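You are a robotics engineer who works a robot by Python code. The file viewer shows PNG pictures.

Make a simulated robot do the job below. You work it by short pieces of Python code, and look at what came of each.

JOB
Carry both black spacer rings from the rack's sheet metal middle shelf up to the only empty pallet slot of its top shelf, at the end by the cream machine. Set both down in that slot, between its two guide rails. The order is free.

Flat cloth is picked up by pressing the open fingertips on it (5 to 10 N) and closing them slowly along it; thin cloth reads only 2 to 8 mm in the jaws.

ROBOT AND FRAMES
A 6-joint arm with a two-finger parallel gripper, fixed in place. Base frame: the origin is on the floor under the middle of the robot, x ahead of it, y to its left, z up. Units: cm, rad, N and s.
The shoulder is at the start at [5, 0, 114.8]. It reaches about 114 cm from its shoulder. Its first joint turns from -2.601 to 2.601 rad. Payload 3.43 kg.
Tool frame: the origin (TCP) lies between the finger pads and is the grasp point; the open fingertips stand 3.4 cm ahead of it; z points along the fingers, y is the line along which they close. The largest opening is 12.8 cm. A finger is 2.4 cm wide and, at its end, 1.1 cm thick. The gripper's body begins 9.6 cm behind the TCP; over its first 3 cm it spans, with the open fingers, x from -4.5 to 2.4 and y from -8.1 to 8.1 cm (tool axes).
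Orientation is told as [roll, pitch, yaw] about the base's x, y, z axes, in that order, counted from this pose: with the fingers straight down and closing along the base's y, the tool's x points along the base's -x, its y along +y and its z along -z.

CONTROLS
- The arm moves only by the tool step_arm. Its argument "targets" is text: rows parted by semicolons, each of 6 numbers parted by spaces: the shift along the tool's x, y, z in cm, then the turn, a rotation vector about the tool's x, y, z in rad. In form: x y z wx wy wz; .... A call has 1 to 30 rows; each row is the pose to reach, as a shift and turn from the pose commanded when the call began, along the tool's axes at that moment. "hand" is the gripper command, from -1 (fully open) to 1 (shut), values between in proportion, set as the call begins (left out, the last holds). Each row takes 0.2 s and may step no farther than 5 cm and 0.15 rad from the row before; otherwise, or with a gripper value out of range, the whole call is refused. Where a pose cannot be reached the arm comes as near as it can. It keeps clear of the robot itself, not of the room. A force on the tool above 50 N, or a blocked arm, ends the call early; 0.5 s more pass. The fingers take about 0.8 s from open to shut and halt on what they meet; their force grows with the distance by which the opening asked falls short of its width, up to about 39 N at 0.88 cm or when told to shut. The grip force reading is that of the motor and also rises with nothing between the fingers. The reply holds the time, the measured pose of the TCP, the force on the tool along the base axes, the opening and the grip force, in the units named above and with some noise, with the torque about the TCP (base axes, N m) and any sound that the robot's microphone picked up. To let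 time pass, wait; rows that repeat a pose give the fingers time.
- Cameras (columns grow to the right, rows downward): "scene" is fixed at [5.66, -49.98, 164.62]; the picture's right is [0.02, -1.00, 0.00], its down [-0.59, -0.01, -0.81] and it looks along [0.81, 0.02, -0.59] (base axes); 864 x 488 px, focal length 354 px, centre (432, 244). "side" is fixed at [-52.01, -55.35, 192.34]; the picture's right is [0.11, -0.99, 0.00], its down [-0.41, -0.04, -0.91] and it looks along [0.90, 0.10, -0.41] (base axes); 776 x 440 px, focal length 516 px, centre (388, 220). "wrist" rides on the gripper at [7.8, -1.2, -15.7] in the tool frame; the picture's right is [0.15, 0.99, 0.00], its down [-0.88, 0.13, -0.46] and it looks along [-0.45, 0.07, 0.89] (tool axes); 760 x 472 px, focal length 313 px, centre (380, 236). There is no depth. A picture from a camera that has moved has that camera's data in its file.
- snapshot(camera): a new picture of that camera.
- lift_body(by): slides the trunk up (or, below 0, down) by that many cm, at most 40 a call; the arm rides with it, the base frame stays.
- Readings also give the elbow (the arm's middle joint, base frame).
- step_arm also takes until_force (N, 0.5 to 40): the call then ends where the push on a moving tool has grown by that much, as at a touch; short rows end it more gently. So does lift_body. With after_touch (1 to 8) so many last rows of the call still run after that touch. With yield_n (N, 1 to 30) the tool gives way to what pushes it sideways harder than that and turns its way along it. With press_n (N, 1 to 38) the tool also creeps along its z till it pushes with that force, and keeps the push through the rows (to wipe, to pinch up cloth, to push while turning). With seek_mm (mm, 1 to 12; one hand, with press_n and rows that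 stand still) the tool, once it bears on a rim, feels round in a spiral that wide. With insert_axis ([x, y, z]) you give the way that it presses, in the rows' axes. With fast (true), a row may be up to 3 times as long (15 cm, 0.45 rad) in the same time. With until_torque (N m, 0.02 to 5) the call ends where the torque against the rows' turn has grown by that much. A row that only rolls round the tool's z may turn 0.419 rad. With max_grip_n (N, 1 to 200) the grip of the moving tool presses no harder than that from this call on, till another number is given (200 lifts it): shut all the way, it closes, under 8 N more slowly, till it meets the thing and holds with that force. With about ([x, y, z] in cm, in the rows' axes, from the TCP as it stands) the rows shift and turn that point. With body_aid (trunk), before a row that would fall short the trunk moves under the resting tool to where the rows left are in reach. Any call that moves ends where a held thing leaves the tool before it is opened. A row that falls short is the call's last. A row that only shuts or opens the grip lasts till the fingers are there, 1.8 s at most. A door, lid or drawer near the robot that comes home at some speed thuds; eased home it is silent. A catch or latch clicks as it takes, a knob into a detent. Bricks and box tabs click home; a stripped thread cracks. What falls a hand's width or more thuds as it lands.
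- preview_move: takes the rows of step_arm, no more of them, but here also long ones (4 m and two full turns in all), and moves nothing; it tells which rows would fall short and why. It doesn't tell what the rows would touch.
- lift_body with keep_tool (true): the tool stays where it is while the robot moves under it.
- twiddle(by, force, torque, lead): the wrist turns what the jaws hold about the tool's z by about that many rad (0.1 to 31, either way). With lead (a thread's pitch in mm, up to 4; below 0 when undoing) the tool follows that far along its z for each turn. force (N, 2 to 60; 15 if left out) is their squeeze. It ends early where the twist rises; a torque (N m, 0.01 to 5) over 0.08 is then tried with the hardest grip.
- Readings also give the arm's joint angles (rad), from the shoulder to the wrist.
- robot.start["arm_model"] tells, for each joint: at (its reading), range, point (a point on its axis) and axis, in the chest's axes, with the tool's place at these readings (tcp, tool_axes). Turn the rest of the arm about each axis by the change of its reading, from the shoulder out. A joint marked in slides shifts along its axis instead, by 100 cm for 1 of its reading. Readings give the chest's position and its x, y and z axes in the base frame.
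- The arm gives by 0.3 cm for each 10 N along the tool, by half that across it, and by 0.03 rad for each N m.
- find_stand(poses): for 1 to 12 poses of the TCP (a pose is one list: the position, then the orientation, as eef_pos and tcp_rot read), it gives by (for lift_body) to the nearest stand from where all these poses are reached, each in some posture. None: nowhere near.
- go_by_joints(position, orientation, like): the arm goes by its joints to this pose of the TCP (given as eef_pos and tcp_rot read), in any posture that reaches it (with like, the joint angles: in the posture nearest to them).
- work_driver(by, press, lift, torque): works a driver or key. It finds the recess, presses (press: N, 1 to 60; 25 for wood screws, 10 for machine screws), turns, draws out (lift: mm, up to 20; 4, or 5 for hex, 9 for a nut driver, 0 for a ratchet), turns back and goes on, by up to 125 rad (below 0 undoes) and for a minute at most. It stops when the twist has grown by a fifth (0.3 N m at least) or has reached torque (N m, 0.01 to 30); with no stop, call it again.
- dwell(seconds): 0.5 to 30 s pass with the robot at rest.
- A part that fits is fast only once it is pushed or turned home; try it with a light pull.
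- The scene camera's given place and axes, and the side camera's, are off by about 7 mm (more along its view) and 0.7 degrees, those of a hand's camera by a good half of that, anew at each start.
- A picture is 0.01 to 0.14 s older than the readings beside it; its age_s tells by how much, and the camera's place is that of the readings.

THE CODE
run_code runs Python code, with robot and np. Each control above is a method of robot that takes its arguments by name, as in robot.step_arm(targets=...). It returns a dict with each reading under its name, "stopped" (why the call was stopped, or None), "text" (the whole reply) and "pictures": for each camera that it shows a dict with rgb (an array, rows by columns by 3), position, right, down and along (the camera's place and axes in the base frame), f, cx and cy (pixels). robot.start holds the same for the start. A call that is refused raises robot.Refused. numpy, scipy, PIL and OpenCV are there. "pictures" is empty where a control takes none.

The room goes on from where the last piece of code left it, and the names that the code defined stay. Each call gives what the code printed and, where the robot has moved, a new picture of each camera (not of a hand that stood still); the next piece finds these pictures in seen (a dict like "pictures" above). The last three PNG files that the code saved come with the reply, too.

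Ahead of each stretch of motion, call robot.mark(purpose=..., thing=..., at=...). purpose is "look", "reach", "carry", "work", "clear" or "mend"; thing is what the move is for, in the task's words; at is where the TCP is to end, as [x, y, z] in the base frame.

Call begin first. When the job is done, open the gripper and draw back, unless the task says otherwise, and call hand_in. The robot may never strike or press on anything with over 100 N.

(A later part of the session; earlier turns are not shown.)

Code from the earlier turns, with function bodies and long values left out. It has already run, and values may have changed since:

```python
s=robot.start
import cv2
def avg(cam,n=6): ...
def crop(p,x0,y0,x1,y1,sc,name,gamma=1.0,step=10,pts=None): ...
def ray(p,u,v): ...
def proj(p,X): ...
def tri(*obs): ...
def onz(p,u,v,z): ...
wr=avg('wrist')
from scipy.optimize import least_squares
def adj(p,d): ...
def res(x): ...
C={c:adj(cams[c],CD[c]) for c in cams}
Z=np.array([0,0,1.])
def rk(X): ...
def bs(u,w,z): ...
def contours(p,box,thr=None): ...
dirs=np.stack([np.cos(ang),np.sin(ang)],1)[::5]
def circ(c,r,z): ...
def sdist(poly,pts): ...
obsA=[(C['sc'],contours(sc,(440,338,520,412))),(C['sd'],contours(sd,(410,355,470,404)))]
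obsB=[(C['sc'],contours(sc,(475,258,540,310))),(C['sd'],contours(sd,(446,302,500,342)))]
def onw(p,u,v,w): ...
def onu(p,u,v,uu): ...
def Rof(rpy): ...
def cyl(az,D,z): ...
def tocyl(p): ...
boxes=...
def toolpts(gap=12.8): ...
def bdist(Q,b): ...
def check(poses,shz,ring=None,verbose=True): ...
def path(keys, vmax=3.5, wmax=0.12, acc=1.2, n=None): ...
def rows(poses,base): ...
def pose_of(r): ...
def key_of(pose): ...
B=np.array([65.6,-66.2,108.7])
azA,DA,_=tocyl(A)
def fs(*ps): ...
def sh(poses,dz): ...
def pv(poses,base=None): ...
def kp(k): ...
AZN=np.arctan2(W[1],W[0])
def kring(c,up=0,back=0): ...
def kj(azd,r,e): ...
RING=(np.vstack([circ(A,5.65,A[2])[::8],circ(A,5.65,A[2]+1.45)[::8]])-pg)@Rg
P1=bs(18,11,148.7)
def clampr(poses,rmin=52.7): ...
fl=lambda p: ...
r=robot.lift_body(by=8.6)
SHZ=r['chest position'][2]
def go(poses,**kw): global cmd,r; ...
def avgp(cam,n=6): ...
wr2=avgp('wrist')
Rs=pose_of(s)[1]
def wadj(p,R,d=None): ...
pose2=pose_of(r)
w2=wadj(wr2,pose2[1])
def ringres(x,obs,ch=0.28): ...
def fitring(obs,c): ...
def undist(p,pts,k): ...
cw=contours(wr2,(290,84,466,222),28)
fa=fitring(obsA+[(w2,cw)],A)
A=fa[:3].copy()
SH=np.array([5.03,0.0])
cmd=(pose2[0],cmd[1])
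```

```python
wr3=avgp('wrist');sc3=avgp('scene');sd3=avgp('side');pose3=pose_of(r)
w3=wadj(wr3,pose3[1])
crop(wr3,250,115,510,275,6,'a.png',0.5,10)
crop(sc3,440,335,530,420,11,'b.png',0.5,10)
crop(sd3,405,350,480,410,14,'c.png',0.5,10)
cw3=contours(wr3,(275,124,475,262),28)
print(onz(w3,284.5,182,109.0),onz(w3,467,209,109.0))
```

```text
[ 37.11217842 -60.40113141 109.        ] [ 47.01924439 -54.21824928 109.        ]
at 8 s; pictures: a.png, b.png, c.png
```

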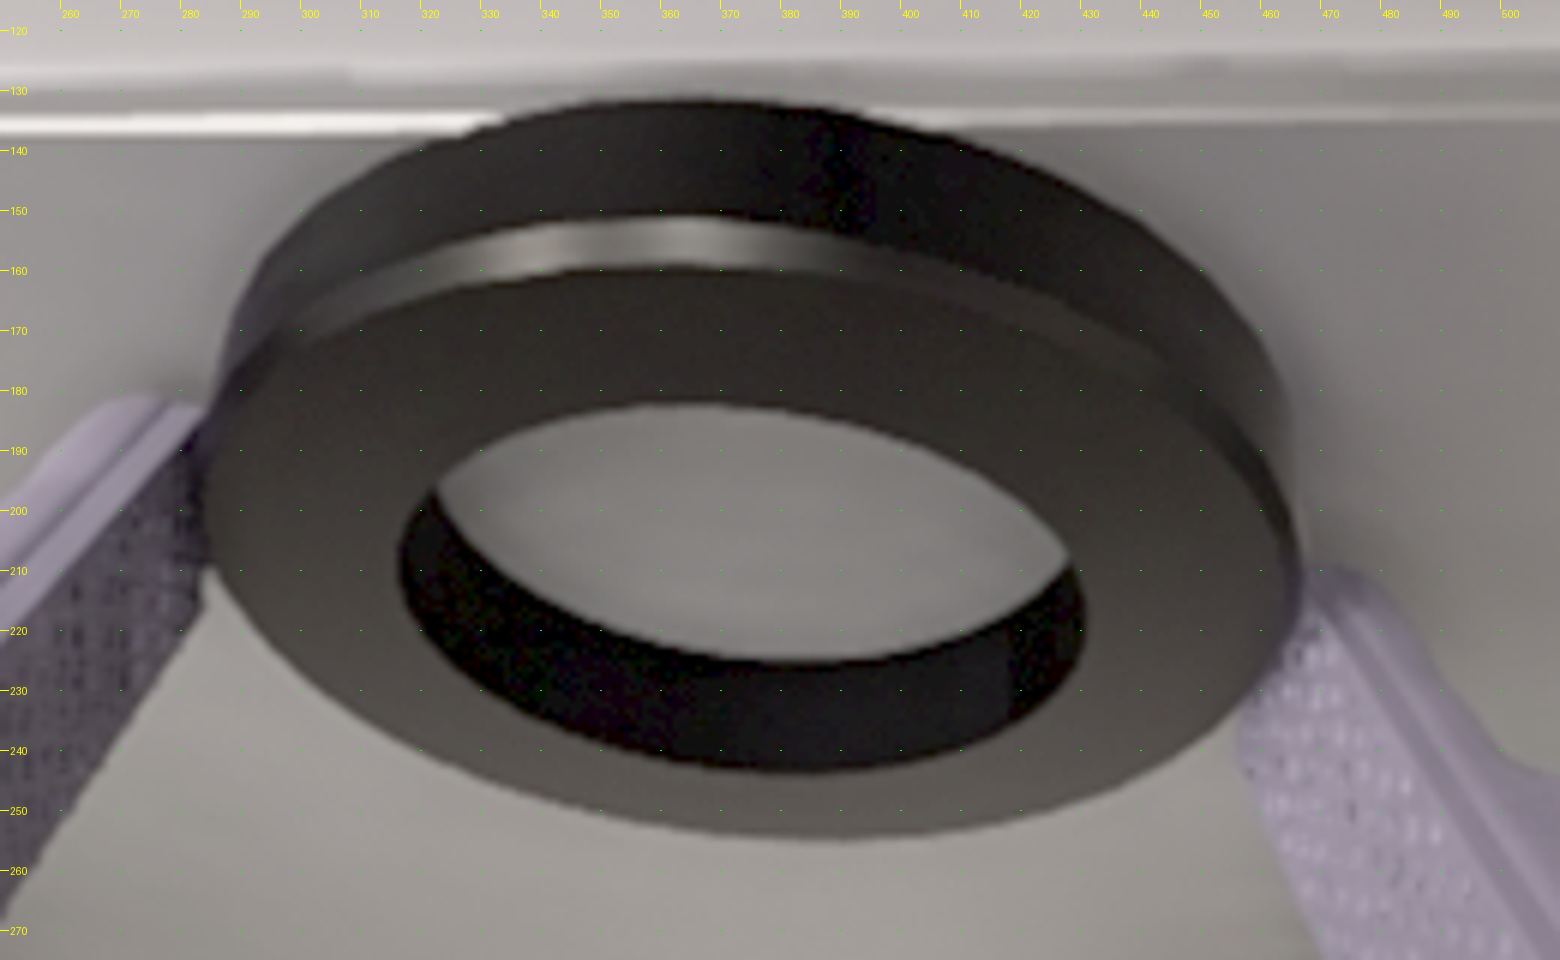

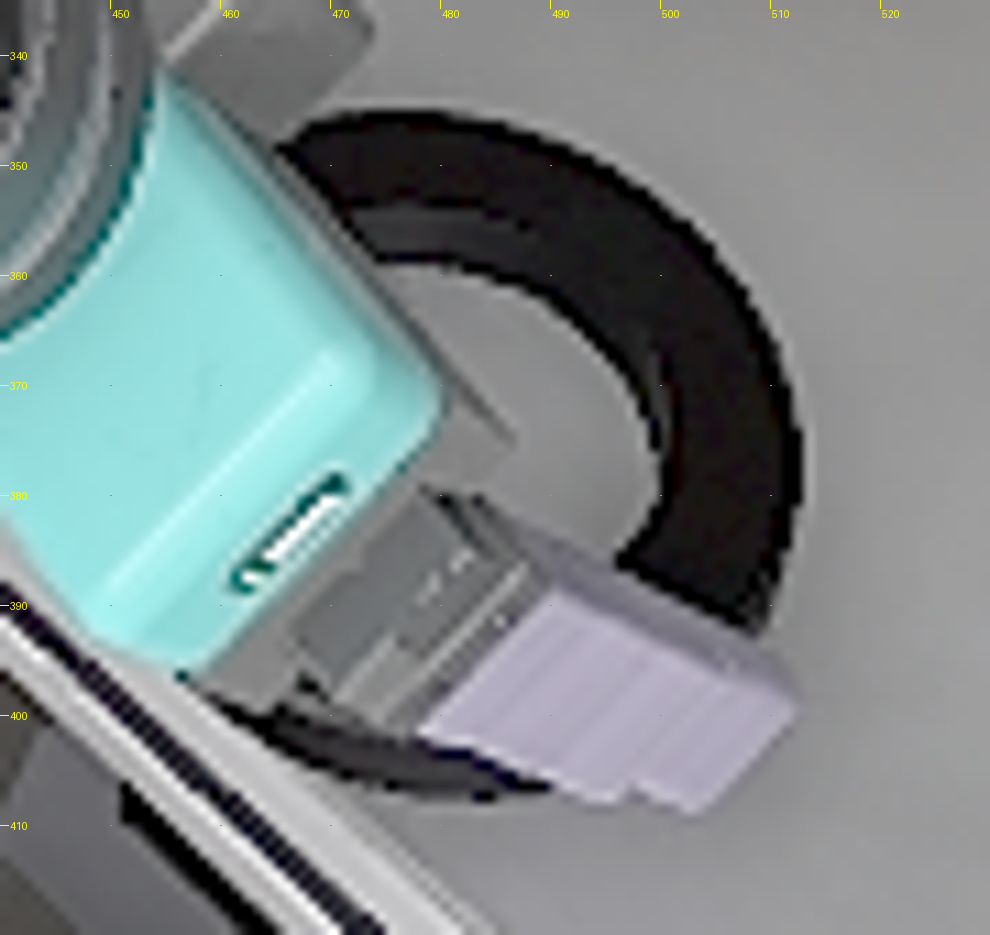

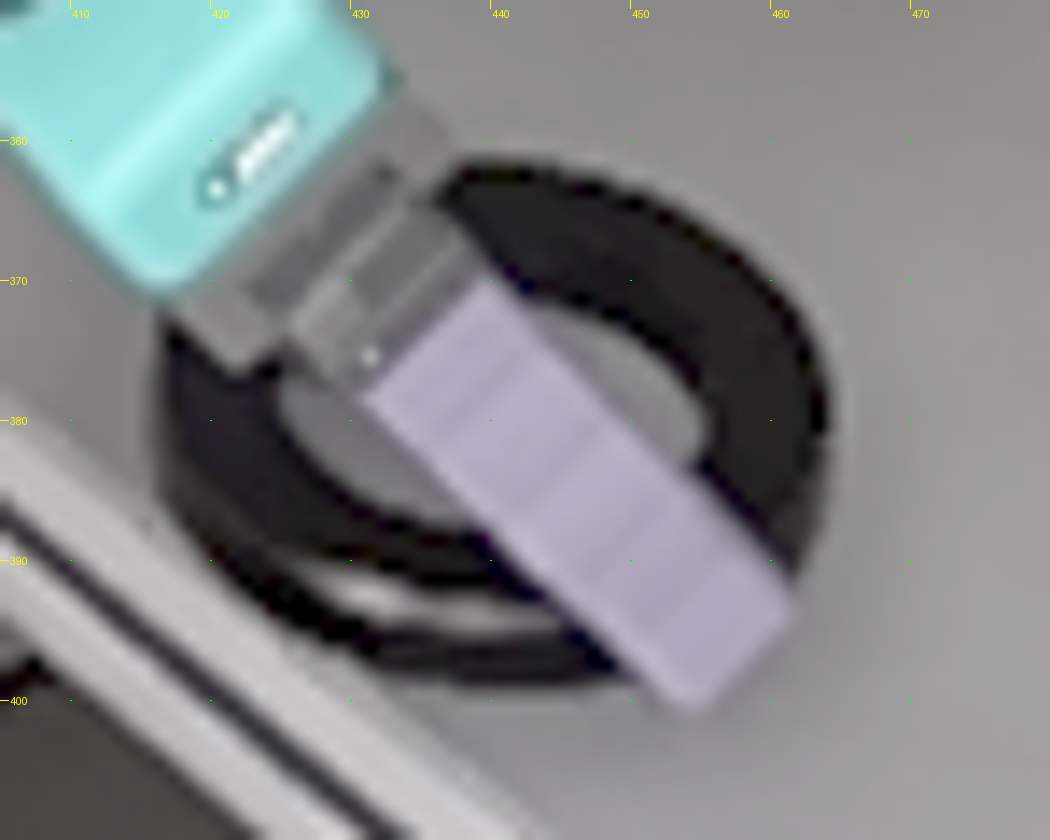

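```python
robot.mark(purpose='carry',thing='near black spacer ring',at=fl(kp(kring(P1))[0]))
go([kp(kring(A,u,b)) for u,b in((0.6,0),(1.8,0.1),(3.2,0.3),(4,0.5))])
wr4=avgp('wrist');crop(wr4,250,115,510,275,6,'a.png',0.5,10)
```

```text
time_s: 9.6
eef_pos: [41.0, -56.04, 116.56]
tcp_rot: [0.002, -0.607, -1.002]
force: [-0.7, -0.4, -7.7]
moment: [0.06, 0.11, -0.01]
finger_gap: 11.42
gripper_force: 39.2
joint angles: [0.998, 1.822, 0.0, 0.023, 0.0, -1.215, 0.003]
elbow: [28.12, -36.12, 134.52]
joints allow a turn about the tool's z of: [2.967, -2.967]
trunk travel left (down, up): [-70.9, 0.1]
chest position: [0.06, -0.04, 123.2]
chest axes: [[1.0, 0.0, -0.0002], [0.0, 1.0, 0.0004], [0.0002, -0.0004, 1.0]]
stopped: None | err [-0.    0.13  0.03] [0.004 0.001 0.   ] rack [-21.5   3.5 116.6]
at 10 s; pictures: scene, wrist, side, a.png
```

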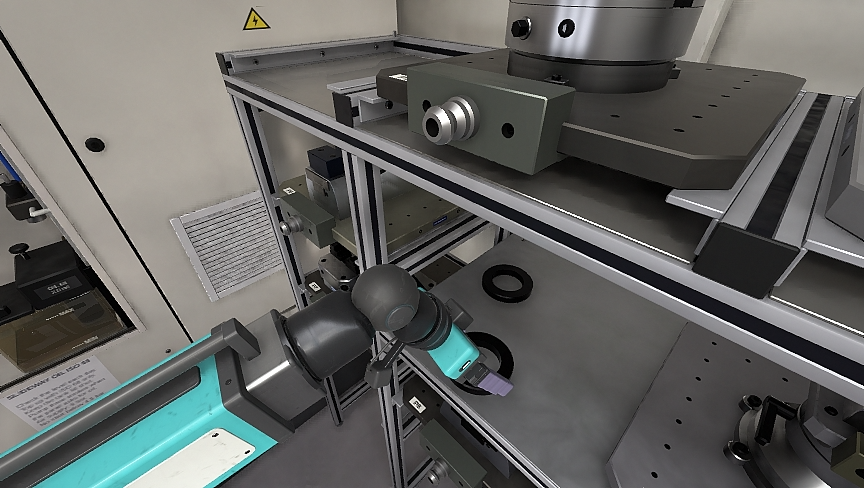

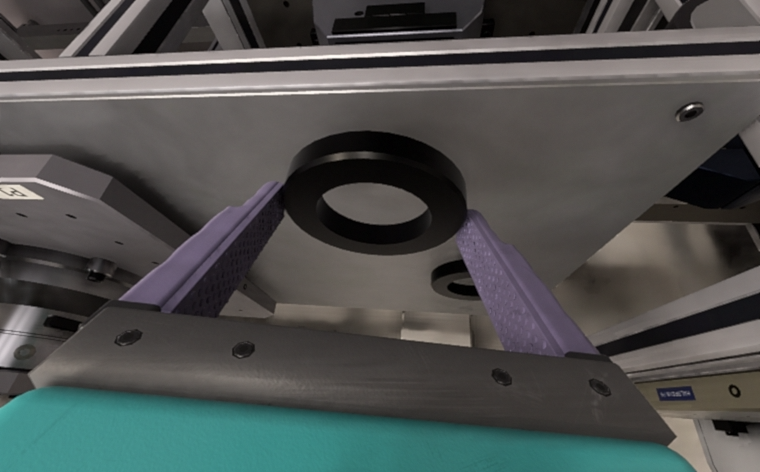

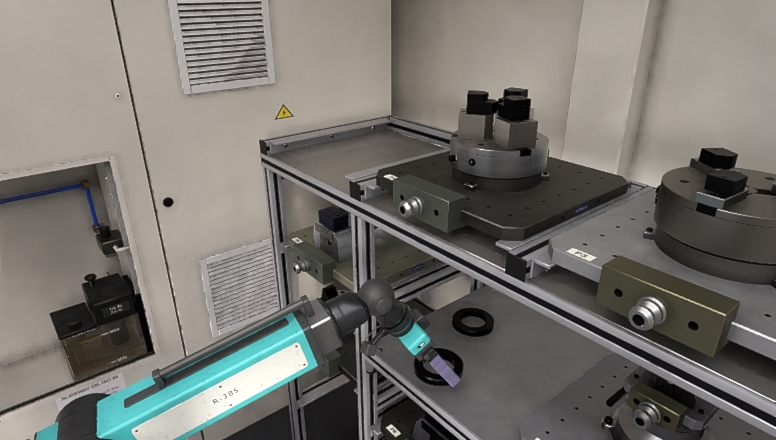

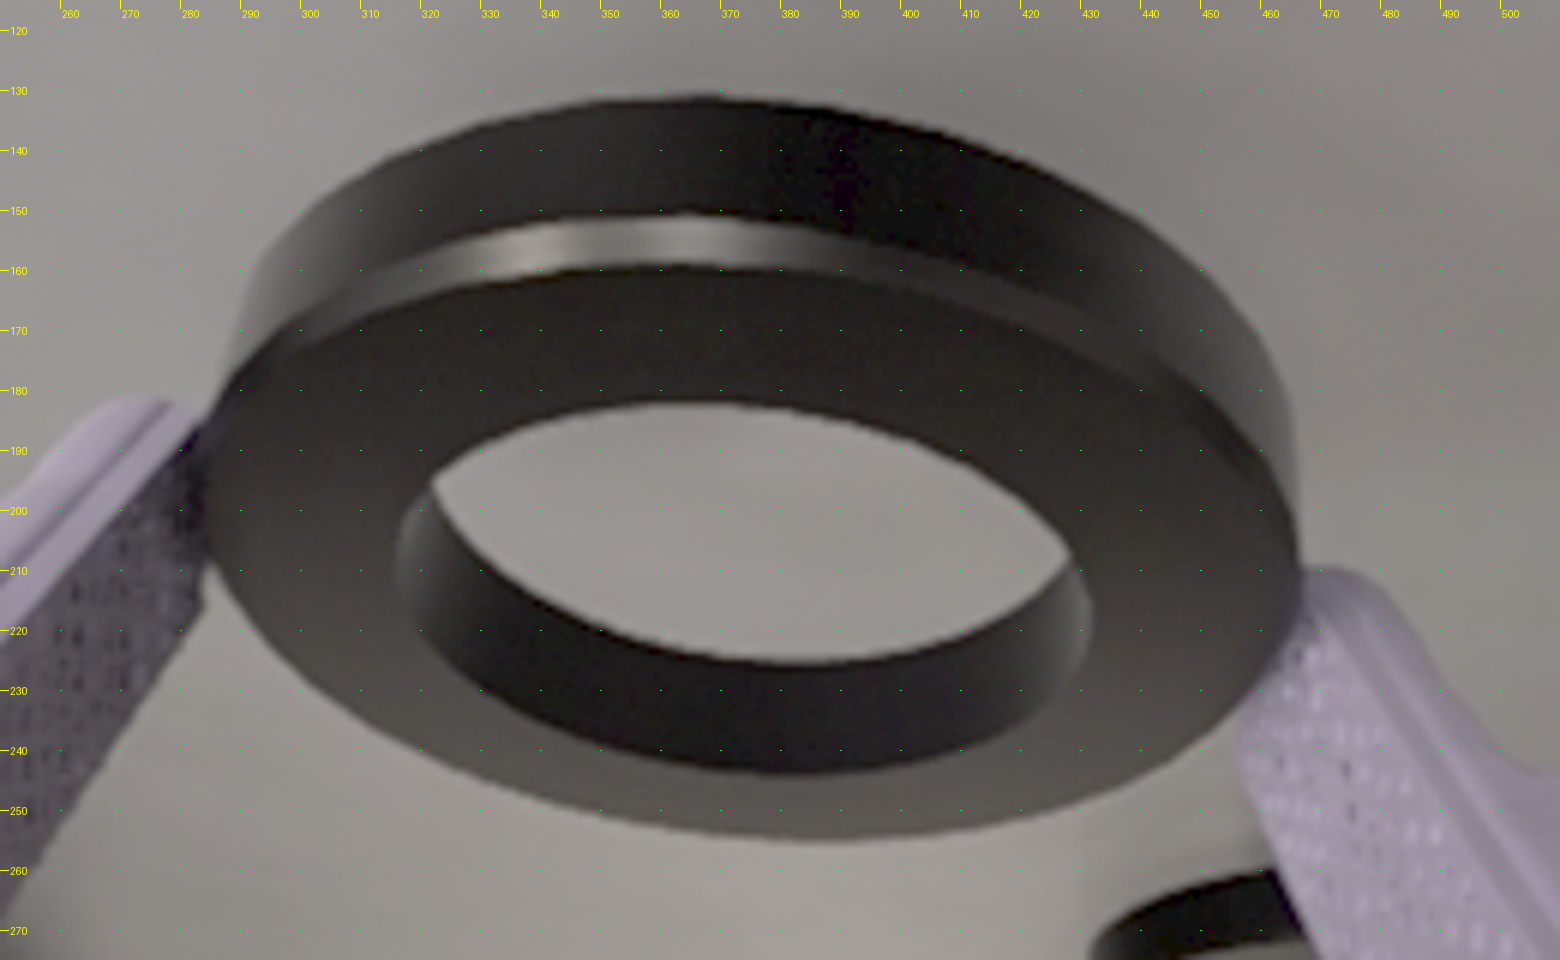

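```python
print(SHZ)
upkeys=[kj(-3,52.8,44),kj(10,53,46.3),kj(26,59,46.5),kj(34.5,67.7,46.5),kring(bs(29,-3,148.7),4)]
CA=clampr(path([key_of(cmd),kj(-11,53,26)]+upkeys+[kring(P1,2)],vmax=3.7,acc=1.0))
print(len(CA));check(CA,SHZ,RING)
t=pv(CA,cmd);print(t)
if t.startswith('every') and len(CA)<=30: go(CA)
```

```text
123.21
30
0 [-21.5   3.3 117.2] r=54.2 e=15.1 wa=70 fing:5.0(mid) body:11.2(post) wrist:8.4(top) arm:12.3(top) ring:4.8(mid)
1 [-21.2   2.7 118.7] r=53.9 e=16.8 wa=72 fing:6.5(mid) body:10.1(top) wrist:8.2(top) arm:12.2(top) ring:6.3(mid)
2 [-20.6   1.7 121. ] r=53.6 e=19.6 wa=75 fing:8.9(mid) body:7.9(top) wrist:7.8(top) arm:12.2(stud2) ring:8.7(mid)
3 [-19.6   0.2 124.2] r=53.2 e=23.4 wa=78 fing:10.6(post) body:5.7(top) wrist:7.2(top) arm:11.4(stud2) ring:11.9(mid)
4 [-18.5  -1.4 127.2] r=52.9 e=27.2 wa=82 fing:9.6(top) body:5.4(top) wrist:7.2(stud2) arm:11.4(stud2) ring:12.6(post)
5 [-17.2  -3.1 130.2] r=52.7 e=31.0 wa=86 fing:8.4(top) body:5.1(top) wrist:7.0(stud2) arm:12.0(stud2) ring:11.4(post)
6 [-15.8  -4.7 133.1] r=52.7 e=34.7 wa=90 fing:7.7(post) body:5.3(top) wrist:7.3(stud2) arm:13.1(stud2) ring:10.1(post)
7 [-14.1  -6.5 135.8] r=52.7 e=38.4 wa=93 fing:7.0(post) body:6.4(stud2) wrist:8.8(stud2) arm:14.9(stud2) ring:9.0(post)
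8 [-12.1  -8.3 138.2] r=52.7 e=41.8 wa=97 fing:6.3(post) body:6.6(stud2) wrist:11.2(stud2) arm:16.9(stud2) ring:8.0(post)
9 [ -9.2  -9.6 139.9] r=52.8 e=44.3 wa=99 fing:6.3(post) body:6.8(stud2) wrist:13.5(stud2) arm:18.6(stud2) ring:6.3(post)
10 [ -5.7 -10.2 140.5] r=52.8 e=45.2 wa=100 fing:7.3(post) body:7.7(stud2) wrist:15.6(stud2) arm:20.1(stud2) ring:4.5(post)
11 [ -2.2 -10.8 140.8] r=52.7 e=45.8 wa=101 fing:8.3(post) body:10.0(stud2) wrist:17.5(rail1) arm:21.7(stud2) ring:3.8(post)
12 [  1.4 -11.5 141.3] r=53.0 e=46.2 wa=101 fing:8.3(post) body:11.8(blk2) wrist:18.1(rail1) arm:23.3(stud2) ring:4.3(post)
13 [  4.9 -11.9 142.1] r=53.7 e=46.6 wa=102 fing:7.2(post) body:11.7(rail1) wrist:18.6(rail1) arm:24.1(rail1) ring:4.8(post)
14 [  8.4 -12.1 143. ] r=54.9 e=46.7 wa=102 fing:6.9(post) body:11.3(rail1) wrist:18.8(rail1) arm:24.1(rail1) ring:6.0(post)
15 [ 11.9 -12.2 144. ] r=56.3 e=46.6 wa=102 fing:6.8(post) body:11.0(rail1) wrist:18.9(rail1) arm:24.0(rail1) ring:5.9(top)
16 [ 15.3 -12.3 145.2] r=58.1 e=46.5 wa=102 fing:6.6(top) body:10.8(rail1) wrist:19.4(rail1) arm:24.0(rail1) ring:5.6(top)
17 [ 18.6 -12.4 146.6] r=60.0 e=46.5 wa=102 fing:6.3(top) body:11.5(rail1) wrist:20.4(rail1) arm:24.3(rail1) ring:5.6(top)
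18 [ 21.8 -12.6 148.2] r=62.2 e=46.6 wa=102 fing:6.3(top) body:13.3(rail1) wrist:21.9(rail1) arm:25.0(rail1) ring:5.8(top)
19 [ 25.  -12.6 150.1] r=64.7 e=46.7 wa=102 fing:6.0(top) body:15.2(top) wrist:23.0(top) arm:25.8(rail1) ring:5.8(top)
20 [ 27.4 -11.3 152.3] r=67.9 e=46.5 wa=101 fing:4.9(top) body:16.0(top) wrist:23.4(top) arm:26.2(rail1) ring:4.5(top)
21 [ 28.3  -8.6 154.5] r=71.4 e=46.1 wa=101 fing:4.3(top) body:15.9(top) wrist:23.2(top) arm:25.4(rail1) ring:2.9(top)
22 [ 28.4  -5.3 156.1] r=74.5 e=45.4 wa=100 fing:4.1(top) body:15.7(top) wrist:22.7(top) arm:24.2(rail1) ring:3.9(top)
23 [ 27.7  -1.8 156.3] r=76.5 e=44.1 wa=99 fing:4.2(top) body:14.4(rail1) wrist:21.3(top) arm:22.0(rail1) ring:4.1(top)
24 [ 26.2   1.5 156.2] r=78.0 e=42.9 wa=98 fing:4.1(top) body:12.8(rail1) wrist:20.0(top) arm:19.7(rail1) ring:4.0(top)
25 [ 24.1   4.4 155.9] r=79.1 e=41.9 wa=97 fing:3.8(top) body:11.4(rail1) wrist:18.7(rail1) arm:17.6(rail1) ring:3.7(top)
26 [ 21.6   6.9 155.4] r=79.7 e=41.1 wa=96 fing:3.3(top) body:9.8(rail1) wrist:16.8(rail1) arm:15.5(rail1) ring:3.2(top)
27 [ 19.5   8.5 154.9] r=79.9 e=40.5 wa=95 fing:2.8(top) body:8.7(rail1) wrist:15.3(rail1) arm:14.1(rail1) ring:2.7(top)
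28 [ 18.1   9.4 154.5] r=79.9 e=40.1 wa=95 fing:2.4(top) body:8.2(rail1) wrist:14.4(rail1) arm:13.3(rail1) ring:2.3(top)
29 [ 17.6   9.7 154.3] r=79.9 e=39.9 wa=95 fing:2.2(top) body:8.0(rail1) wrist:14.1(rail1) arm:12.9(rail1) ring:2.1(top)
every row is in reach
time_s: 16.3
eef_pos: [72.93, -32.56, 154.28]
tcp_rot: [0.002, -0.609, -0.451]
force: [0.1, 0.3, -0.6]
moment: [-0.01, 0.0, -0.02]
finger_gap: 7.55
gripper_force: 0.1
joint angles: [0.447, 2.267, 0.0, 0.278, 0.0, -1.656, 0.003]
elbow: [53.34, -23.05, 168.07]
joints allow a turn about the tool's z of: [2.967, -2.967]
trunk travel left (down, up): [-70.8, 0.2]
chest position: [0.01, 0.01, 123.21]
chest axes: [[1.0, 0.0, 0.0002], [0.0, 1.0, -0.0001], [-0.0002, 0.0001, 1.0]]
stopped in row 30: the held thing left the tool; the commanded pose is now the measured one
stopped: stopped in row 30: the held thing left the tool; the commanded pose is now the measured one | err [ 0.02  0.14 -0.04] [ 0.002  0.001 -0.001] rack [ 17.7   9.6 154.3]
at 17 s; pictures: scene, wrist, side
```

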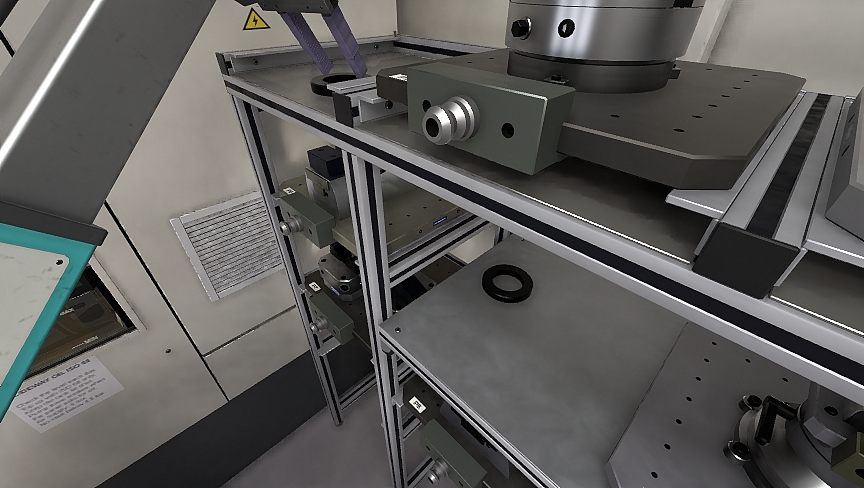

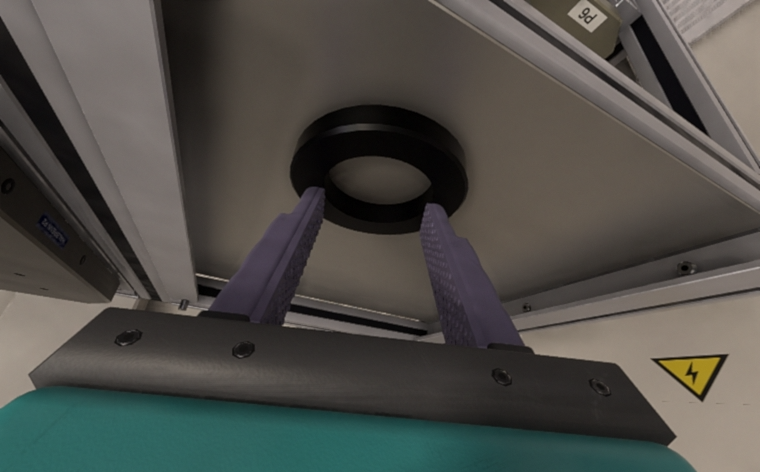

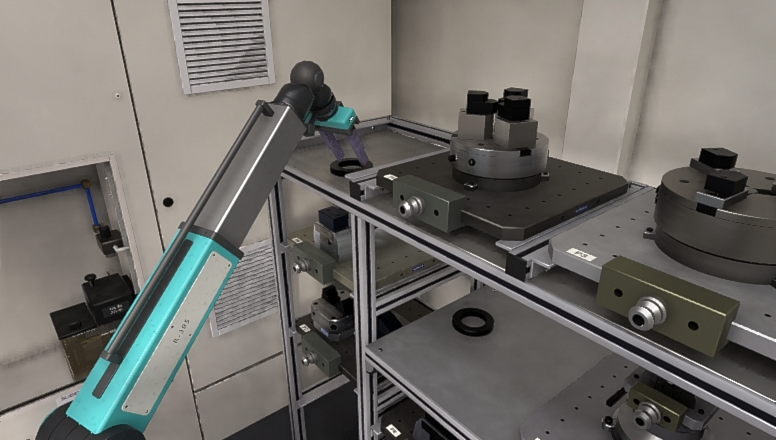

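```python
wr5=avgp('wrist');sc5=avgp('scene');sd5=avgp('side');pose5=pose_of(r);w5=wadj(wr5,pose5[1])
crop(wr5,250,90,510,250,6,'a.png',0.5,10)
crop(sd5,300,130,400,200,12,'b.png',0.6,10)
# hand-picked edge points of the held ring (from the 6x crop of wr3/wr4)
cv=lambda l:np.array(l,float)/6+[250,115]
E={'top_in':cv([(690,403),(560,420),(470,455),(415,505),(397,560),(430,630),(520,700),(650,755),(790,773),(920,755),(1030,700),(1085,630),(1068,555),(980,485),(840,425)]),
'bot_in':cv([(440,505),(500,570),(600,628),(700,655),(790,662),(900,650),(1000,610),(1060,562)]),
'top_out':cv([(670,264),(520,277),(400,300),(820,275),(950,305),(1050,350),(830,840),(650,820),(480,770),(340,700),(1000,817),(1130,765)]),
'ch':cv([(680,214),(520,229),(400,265),(830,230)]),
'bot_out':cv([(690,97),(560,107),(420,147),(320,207),(830,110),(1000,157),(1150,235)])}
def cd(p,c,rr,z,pts): return sdist(proj(p,circ(c,rr,z)),pts)
def eres(x,ro,p,E):
    cx,cy,z0,h,ri,chr_,chz=x;c=(cx,cy)
    D={'top_in':(ri,z0+h),'bot_in':(ri,z0),'top_out':(ro-chr_,z0+h),'ch':(ro,z0+h-chz),'bot_out':(ro,z0)}
    return np.concatenate([cd(p,c,*D[k],E[k]) for k in E])
def tcp_from_cam(p,R): return p['position']-R@(Rs.T@(wr['position']-pose_of(s)[0]))
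p3=tcp_from_cam(wr3,pose3[1]);corner=p3+pose3[1]@[1.2,0,3.4];print('tcp',p3,'corner',corner)
rad=np.array([np.cos(azA),np.sin(azA)])
for ro in(5.65,5.71,5.8,5.88):
    f=least_squares(eres,[42,-57.7,108.8,1.7,3.55,0.3,0.3],args=(ro,w3,E),diff_step=1e-4)
    print(ro,np.round(f.x,2),round(np.std(f.fun),2),'centre beyond corner',round((f.x[:2]-corner[:2])@rad,2),'corner above shelf',round(corner[2]-f.x[2],2))
```

```text
tcp [ 41.42735522 -56.52868187 112.45496227] corner [ 41.95713605 -57.3384702  108.9816965 ]
5.65 [ 42.3  -57.9  108.74   1.53   3.56   0.26   0.23] 0.49 centre beyond corner 0.66 corner above shelf 0.24
5.71 [ 42.41 -58.04 108.62   1.55   3.6    0.27   0.24] 0.49 centre beyond corner 0.84 corner above shelf 0.36
5.8 [ 42.56 -58.27 108.43   1.57   3.65   0.27   0.24] 0.49 centre beyond corner 1.11 corner above shelf 0.55
5.88 [ 42.7  -58.47 108.26   1.59   3.71   0.27   0.25] 0.49 centre beyond corner 1.35 corner above shelf 0.72
at 17 s; pictures: a.png, b.png
```

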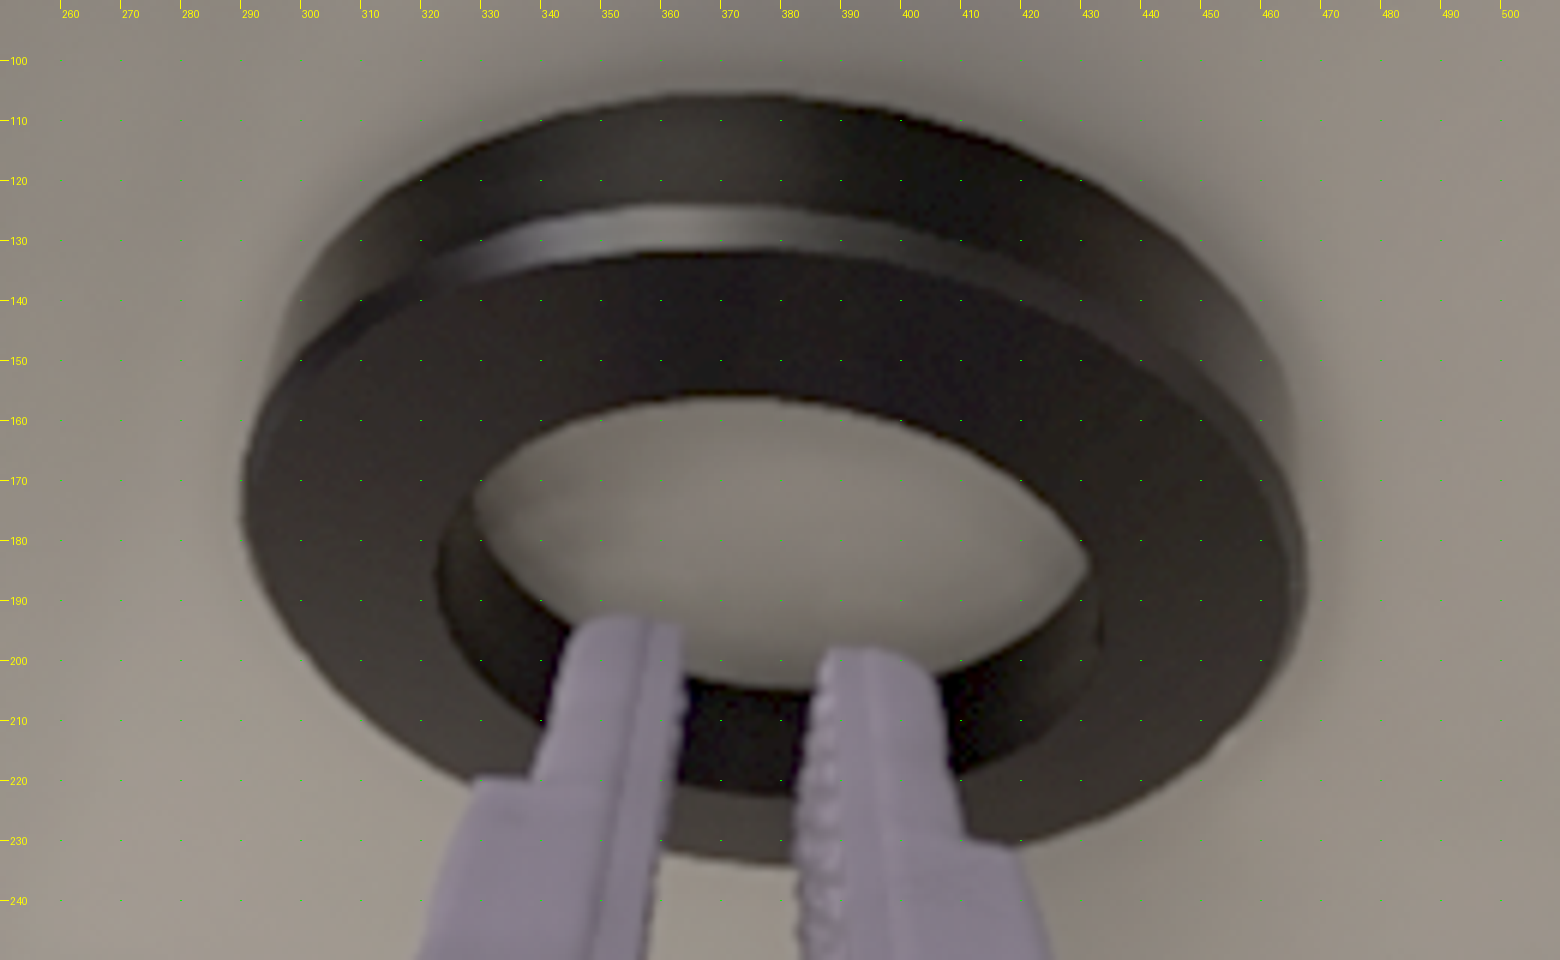

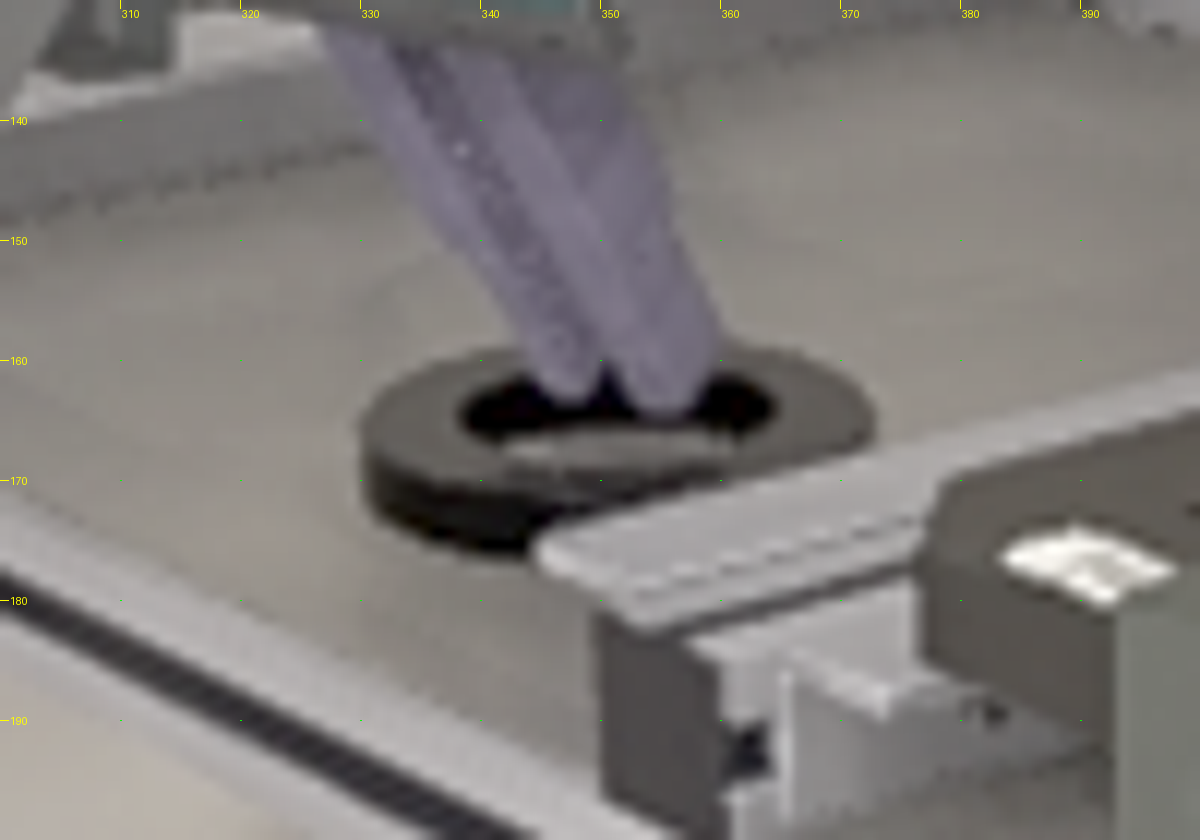

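```python
E5={'top_in':cv([(740,395),(620,410),(520,455),(455,515),(437,575),(470,655),(560,735),(680,780),(800,797),(950,772),(1060,710),(1102,630),(1085,560),(1000,475),(870,412)]),
'bot_in':cv([(480,525),(520,585),(570,625),(700,680),(790,690),(950,668),(1030,625),(1080,580)]),
'top_out':cv([(740,250),(580,262),(460,288),(870,258),(700,858),(780,866)]),
'ch':cv([(720,204),(570,217),(460,250),(840,210)]),
'bot_out':cv([(740,93),(600,108),(480,152),(380,207),(870,105),(1010,143),(1160,230)])}
for ro in(5.65,5.71,5.8,5.88):
    f=least_squares(eres,[*P1,1.6,3.55,0.3,0.3],args=(ro,w5,E5),diff_step=1e-4)
    print(ro,np.round(f.x,2),round(np.std(f.fun),2),np.round(rk(f.x[:3]),1),'side px',np.round(proj(C['sd'],f.x[:3]+[0,0,f.x[3]])[0],1),np.round(np.ptp(proj(C['sd'],circ(f.x,ro,f.x[2]+1))[:,0]),1))
print('side seen centre (351.6,165.3) width 43.0')
# bracket on the arm, intersect with the arm's vertical plane
def armco(p,uv,pose):
    wc=pose[0]-24.6*pose[1][:,2];S=np.r_[SH,SHZ];a=(wc-S)/np.linalg.norm(wc-S);n=np.cross(Z,a);n/=np.linalg.norm(n);up=np.cross(a,n)
    o,d=ray(p,*uv);X=o+d*((S-o)@n)/(d@n);return np.round([(X-wc)@a,(X-wc)@up],1)
print(armco(C['sd'],(258,100),pose5),armco(C['sd'],(307,60.5),pose5),armco(C['sd'],(291,301),pose2),armco(C['sd'],(243,254),pose5))
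print('rails in wrist view',rk(onz(w5,165,60,152.5)),rk(onz(w5,190,240,152.5)),'front edge',rk(onz(w5,600,62,148.5)))
```

```text
5.65 [ 7.4130e+01 -3.2850e+01  1.5099e+02  1.4000e+00  3.5100e+00  8.0000e-02
  3.4000e-01] 1.75 [ 18.3  10.7 151. ] side px [351.1 156.5] 44.0
5.71 [ 7.4280e+01 -3.2910e+01  1.5087e+02  1.4200e+00  3.5400e+00  9.0000e-02
  3.5000e-01] 1.75 [ 18.4  10.8 150.9] side px [351.4 156.7] 44.4
5.8 [ 7.4530e+01 -3.3020e+01  1.5069e+02  1.4400e+00  3.6000e+00  9.0000e-02
  3.6000e-01] 1.75 [ 18.5  11.1 150.7] side px [352. 157.] 45.0
5.88 [ 7.4740e+01 -3.3100e+01  1.5054e+02  1.4600e+00  3.6400e+00  9.0000e-02
  3.5000e-01] 1.75 [ 18.6  11.3 150.5] side px [352.5 157.3] 45.5
side seen centre (351.6,165.3) width 43.0
[-13.2   8.1] [2.3 2.5] [-14.8   8. ] [-39.2  -9.2]
rails in wrist view [  7.44825342   5.05852274 152.5       ] [  7.37108587  21.48933448 152.5       ] front edge [ 23.10920814  -0.63333798 148.5       ]
at 17 s; pictures: none, as the robot has not moved
```

```python
E5={k:v-[0,25] for k,v in E5.items()}
for ro in(5.65,5.71,5.8,5.88):
    f=least_squares(eres,[*P1,1.6,3.55,0.3,0.3],args=(ro,w5,E5),diff_step=1e-4)
    print(ro,np.round(f.x,2),round(np.std(f.fun),2),np.round(rk(f.x[:3]),1),'side px',np.round(proj(C['sd'],f.x[:3]+[0,0,f.x[3]])[0],1),np.round(np.ptp(proj(C['sd'],circ(f.x,ro,f.x[2]+1))[:,0]),1))
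    if ro==5.8:A1=f.x.copy()
pts=lambda p:np.vstack([proj(p,circ(A1,5.8,A1[2])),proj(p,circ(A1,5.53,A1[2]+A1[3]))])[::3]
crop(sc5,290,40,390,110,12,'a.png',0.6,10,pts(C['sc']))
crop(sd5,300,130,400,200,12,'b.png',0.6,10,pts(C['sd']))
print('finger corner',(tcp_from_cam(wr5,pose5[1])+pose5[1]@[1.2,0,3.4]))
```

```text
5.65 [ 74.48 -33.2  148.62   1.6    3.6    0.2    0.29] 0.45 [ 18.3  11.2 148.6] side px [352.9 164.2] 43.5
5.71 [ 74.64 -33.27 148.48   1.61   3.64   0.2    0.29] 0.45 [ 18.4  11.3 148.5] side px [353.3 164.5] 43.9
5.8 [ 74.89 -33.37 148.26   1.64   3.7    0.21   0.29] 0.45 [ 18.5  11.6 148.3] side px [353.9 164.9] 44.5
5.88 [ 75.11 -33.46 148.07   1.66   3.75   0.21   0.3 ] 0.45 [ 18.6  11.8 148.1] side px [354.4 165.2] 45.0
finger corner [ 73.80058559 -33.04142663 150.66784929]
at 17 s; pictures: a.png, b.png
```

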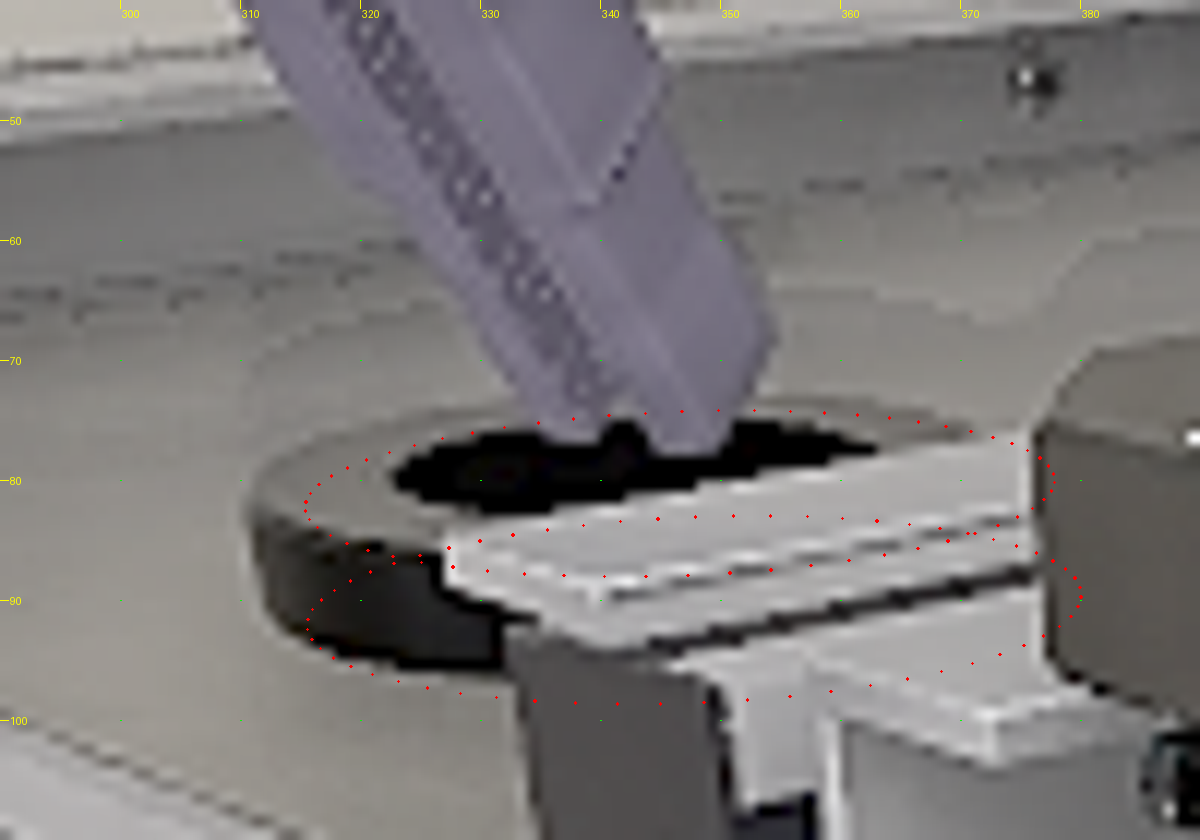

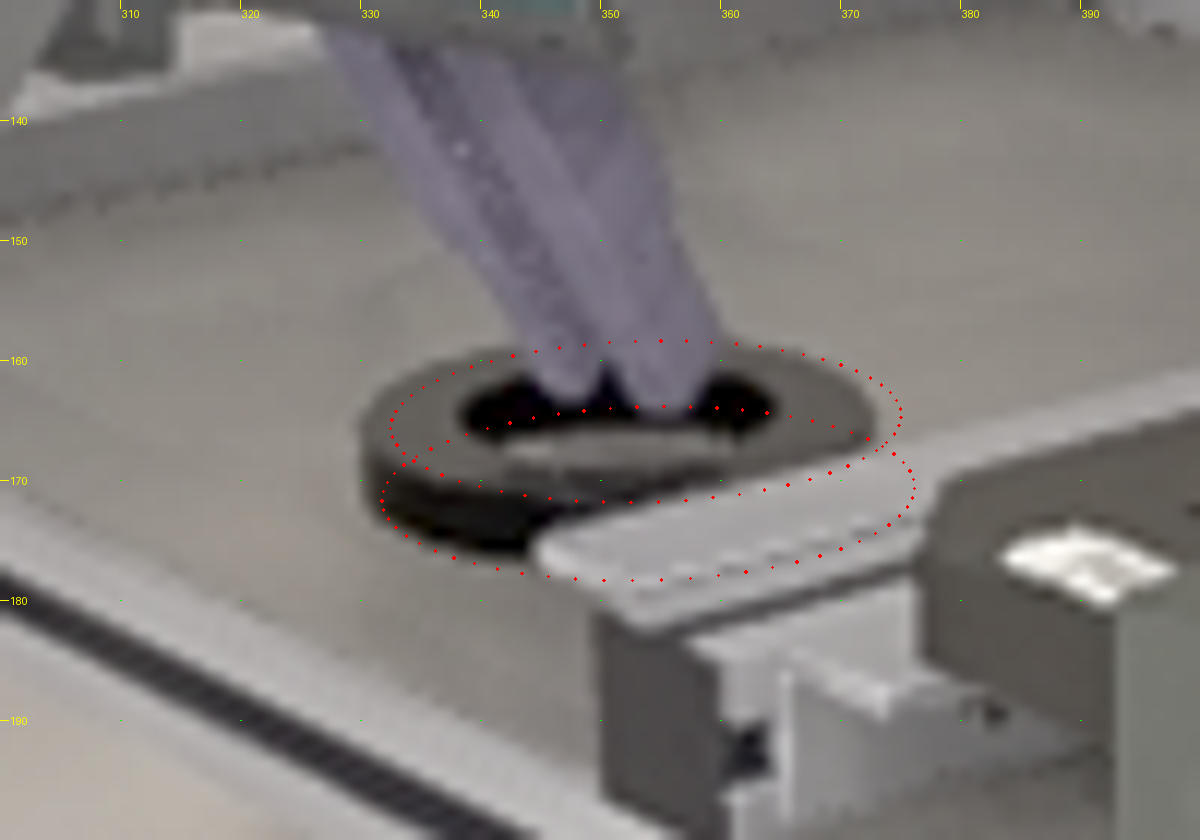

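```python
R1=bs(18.4,10.9,148.6)
def kr(c,t,up=0,back=0,beyond=0.15):
    t=np.radians(t);az,D,z=tocyl(c)
    return [az,D-(3.4*np.sin(t)-1.2*np.cos(t)+beyond)-back,z+3.4*np.cos(t)+1.2*np.sin(t)+up,t,az]
def brk(poses):
    out=[]
    for p,R in poses:
        wc=p-24.6*R[:,2];S=np.r_[SH,SHZ];a=(wc-S)/np.linalg.norm(wc-S);n=np.cross(Z,a);n/=np.linalg.norm(n);up=np.cross(a,n)
        Q=rk(np.array([wc+a*l+up*8.3 for l in np.linspace(-12.5,-50,20)]))
        out.append(round(float(min(bdist(Q,b).min() for b in boxes.values())),1))
    return out
def ringclear(poses,c,pts=None):
    out=[]
    for p,R in poses:
        Q=(toolpts()[0] if pts is None else pts)@R.T+p
        out.append(round(float(np.hypot(np.maximum(0,np.linalg.norm(Q[:,:2]-c[:2],axis=1)-5.75),np.maximum(0,Q[:,2]-c[2]-1.6)).min()),1))
    return out
B=np.array([65.6,-66.2,108.65])
preB=kr(B,30,2.8,1.2)
inB=[AZN+np.radians(-6),72,116.8,np.radians(34),AZN+np.radians(-6)]
keys=[key_of(cmd),kr(bs(20,7.5,148.6),35,3.8),kr(bs(26,-3.5,148.6),35,3.6),kj(32,66,46.5),kj(24,58.5,46.5),kj(10,53,46),kj(-3,52.8,42),kj(-6.5,53,25),inB,preB]
DB=clampr(path(keys,vmax=4.7,acc=1.5))
print(len(DB),np.round(np.linalg.norm(np.diff([cmd[0]]+[p for p,R in DB],axis=0),axis=1),1));check(DB,SHZ);print(brk(DB));print(ringclear(DB,R1)[:8],ringclear(DB,B)[-6:])
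print(pv(DB,cmd))
g=lambda p:cv2.GaussianBlur(p['rgb'][145:250,315:435].astype(np.float32).mean(2),(0,0),1)
def edge(p,x,y0,y1):
    v=p['rgb'][y0:y1,x-6:x+6].astype(float).mean((1,2));d=np.abs(np.diff(v));d=np.maximum(0,d-0.25*d.max());return y0+1+(d*np.arange(len(d))).sum()/d.sum()
for a in((364,126,137),(364,176,188),(382,219,231),(388,249,260)):print(round(edge(wr3,*a),2),round(edge(wr4,*a),2))
```

```text
26 [1.  2.5 4.  4.7 4.6 4.6 4.6 4.6 4.7 4.7 4.7 4.7 4.7 4.7 4.5 4.7 4.7 4.7
 4.7 4.7 4.6 4.7 4.7 4.  2.5 1. ]
0 [ 18.1   8.9 154.8] r=79.7 e=40.5 wa=96 fing:2.7(top) body:8.5(rail1) wrist:14.8(rail1) arm:13.7(rail1)
1 [ 19.3   6.9 155.8] r=79.3 e=41.7 wa=97 fing:3.8(top) body:9.6(rail1) wrist:16.3(rail1) arm:15.5(rail1)
2 [ 21.6   3.5 155.9] r=77.7 e=42.8 wa=98 fing:3.8(top) body:10.2(rail1) wrist:17.8(rail1) arm:17.7(rail1)
3 [ 24.1  -0.4 155.8] r=75.8 e=44.1 wa=99 fing:3.7(top) body:11.7(rail1) wrist:20.0(rail1) arm:20.3(rail1)
4 [ 25.5  -4.8 155.6] r=73.4 e=45.7 wa=101 fing:3.6(top) body:13.8(rail1) wrist:22.1(top) arm:23.2(rail1)
5 [ 25.2  -8.7 153.2] r=69.3 e=46.4 wa=101 fing:3.4(top) body:14.6(rail1) wrist:22.5(top) arm:24.5(rail1)
6 [ 23.7 -11.6 150. ] r=64.7 e=46.6 wa=102 fing:5.2(top) body:14.4(rail1) wrist:22.4(top) arm:25.0(rail1)
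7 [ 19.8 -12.  147.6] r=61.3 e=46.6 wa=102 fing:5.9(top) body:11.9(rail1) wrist:20.7(rail1) arm:24.3(rail1)
8 [ 15.5 -11.8 145.7] r=58.8 e=46.5 wa=102 fing:6.1(top) body:10.6(rail1) wrist:19.2(rail1) arm:23.8(rail1)
9 [ 11.2 -11.8 144. ] r=56.4 e=46.5 wa=102 fing:6.3(post) body:10.7(rail1) wrist:18.6(rail1) arm:23.8(rail1)
10 [  6.7 -11.8 142.6] r=54.5 e=46.5 wa=102 fing:6.7(post) body:11.3(rail1) wrist:18.4(rail1) arm:23.9(rail1)
11 [  2.2 -11.4 141.3] r=53.1 e=46.1 wa=101 fing:7.8(post) body:12.1(blk2) wrist:18.1(rail1) arm:23.5(stud2)
12 [ -2.2 -10.4 140.4] r=52.7 e=45.1 wa=100 fing:7.9(post) body:9.7(stud2) wrist:17.1(rail1) arm:21.3(stud2)
13 [ -6.7  -9.4 139.6] r=52.7 e=43.8 wa=99 fing:6.3(post) body:7.0(stud2) wrist:14.4(stud2) arm:19.2(stud2)
14 [-10.5  -7.7 137.6] r=52.7 e=41.0 wa=96 fing:4.9(post) body:6.4(stud2) wrist:11.3(stud2) arm:16.8(stud2)
15 [-12.2  -5.1 134.2] r=52.7 e=36.2 wa=91 fing:4.6(post) body:6.1(top) wrist:8.7(stud2) arm:14.2(stud2)
16 [-13.3  -2.6 130.3] r=52.7 e=31.2 wa=86 fing:4.9(post) body:5.1(top) wrist:7.9(stud2) arm:12.5(stud2)
17 [-14.   -0.4 126.3] r=52.7 e=26.1 wa=81 fing:5.3(post) body:5.0(post) wrist:7.2(top) arm:12.1(stud2)
18 [-14.3   2.6 122.7] r=54.1 e=21.3 wa=76 fing:5.3(post) body:4.9(post) wrist:6.1(top) arm:11.4(top)
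19 [-14.5   5.8 119.3] r=56.2 e=17.0 wa=72 fing:5.2(post) body:4.8(post) wrist:5.2(top) arm:9.3(top)
20 [-14.6   9.7 116.9] r=59.5 e=13.7 wa=70 fing:4.7(mid) body:4.5(post) wrist:4.0(top) arm:7.0(top)
21 [-14.3  14.3 116. ] r=64.1 e=12.0 wa=69 fing:3.8(mid) body:4.3(post) wrist:3.7(top) arm:4.4(top)
22 [-13.5  18.8 115.4] r=68.8 e=10.9 wa=69 fing:3.1(mid) body:4.9(side) wrist:4.0(top) arm:3.3(top)
23 [-12.4  22.7 115.1] r=72.9 e=10.2 wa=69 fing:2.8(mid) body:4.0(side) wrist:4.0(top) arm:3.3(top)
24 [-11.6  25.1 115. ] r=75.5 e=9.9 wa=70 fing:2.8(mid) body:3.4(side) wrist:4.0(top) arm:3.2(top)
25 [-11.3  26.1 115. ] r=76.5 e=9.8 wa=70 fing:2.8(mid) body:3.2(side) wrist:3.9(top) arm:3.1(top)
[27.6, 29.3, 31.2, 33.4, 36.1, 37.6, 38.8, 39.1, 39.2, 38.9, 38.3, 37.6, 36.3, 34.8, 32.7, 30.0, 27.4, 25.4, 22.7, 20.2, 17.5, 13.2, 8.3, 4.3, 2.4, 2.1]
[1.2, 2.2, 2.2, 2.5, 5.1, 7.7, 10.4, 11.5] [10.4, 6.2, 3.2, 1.7, 1.4, 1.4]
every row is in reach
131.22 130.88
182.73 182.57
224.55 224.86
255.38 255.53
at 17 s; pictures: scene, wrist, side
```

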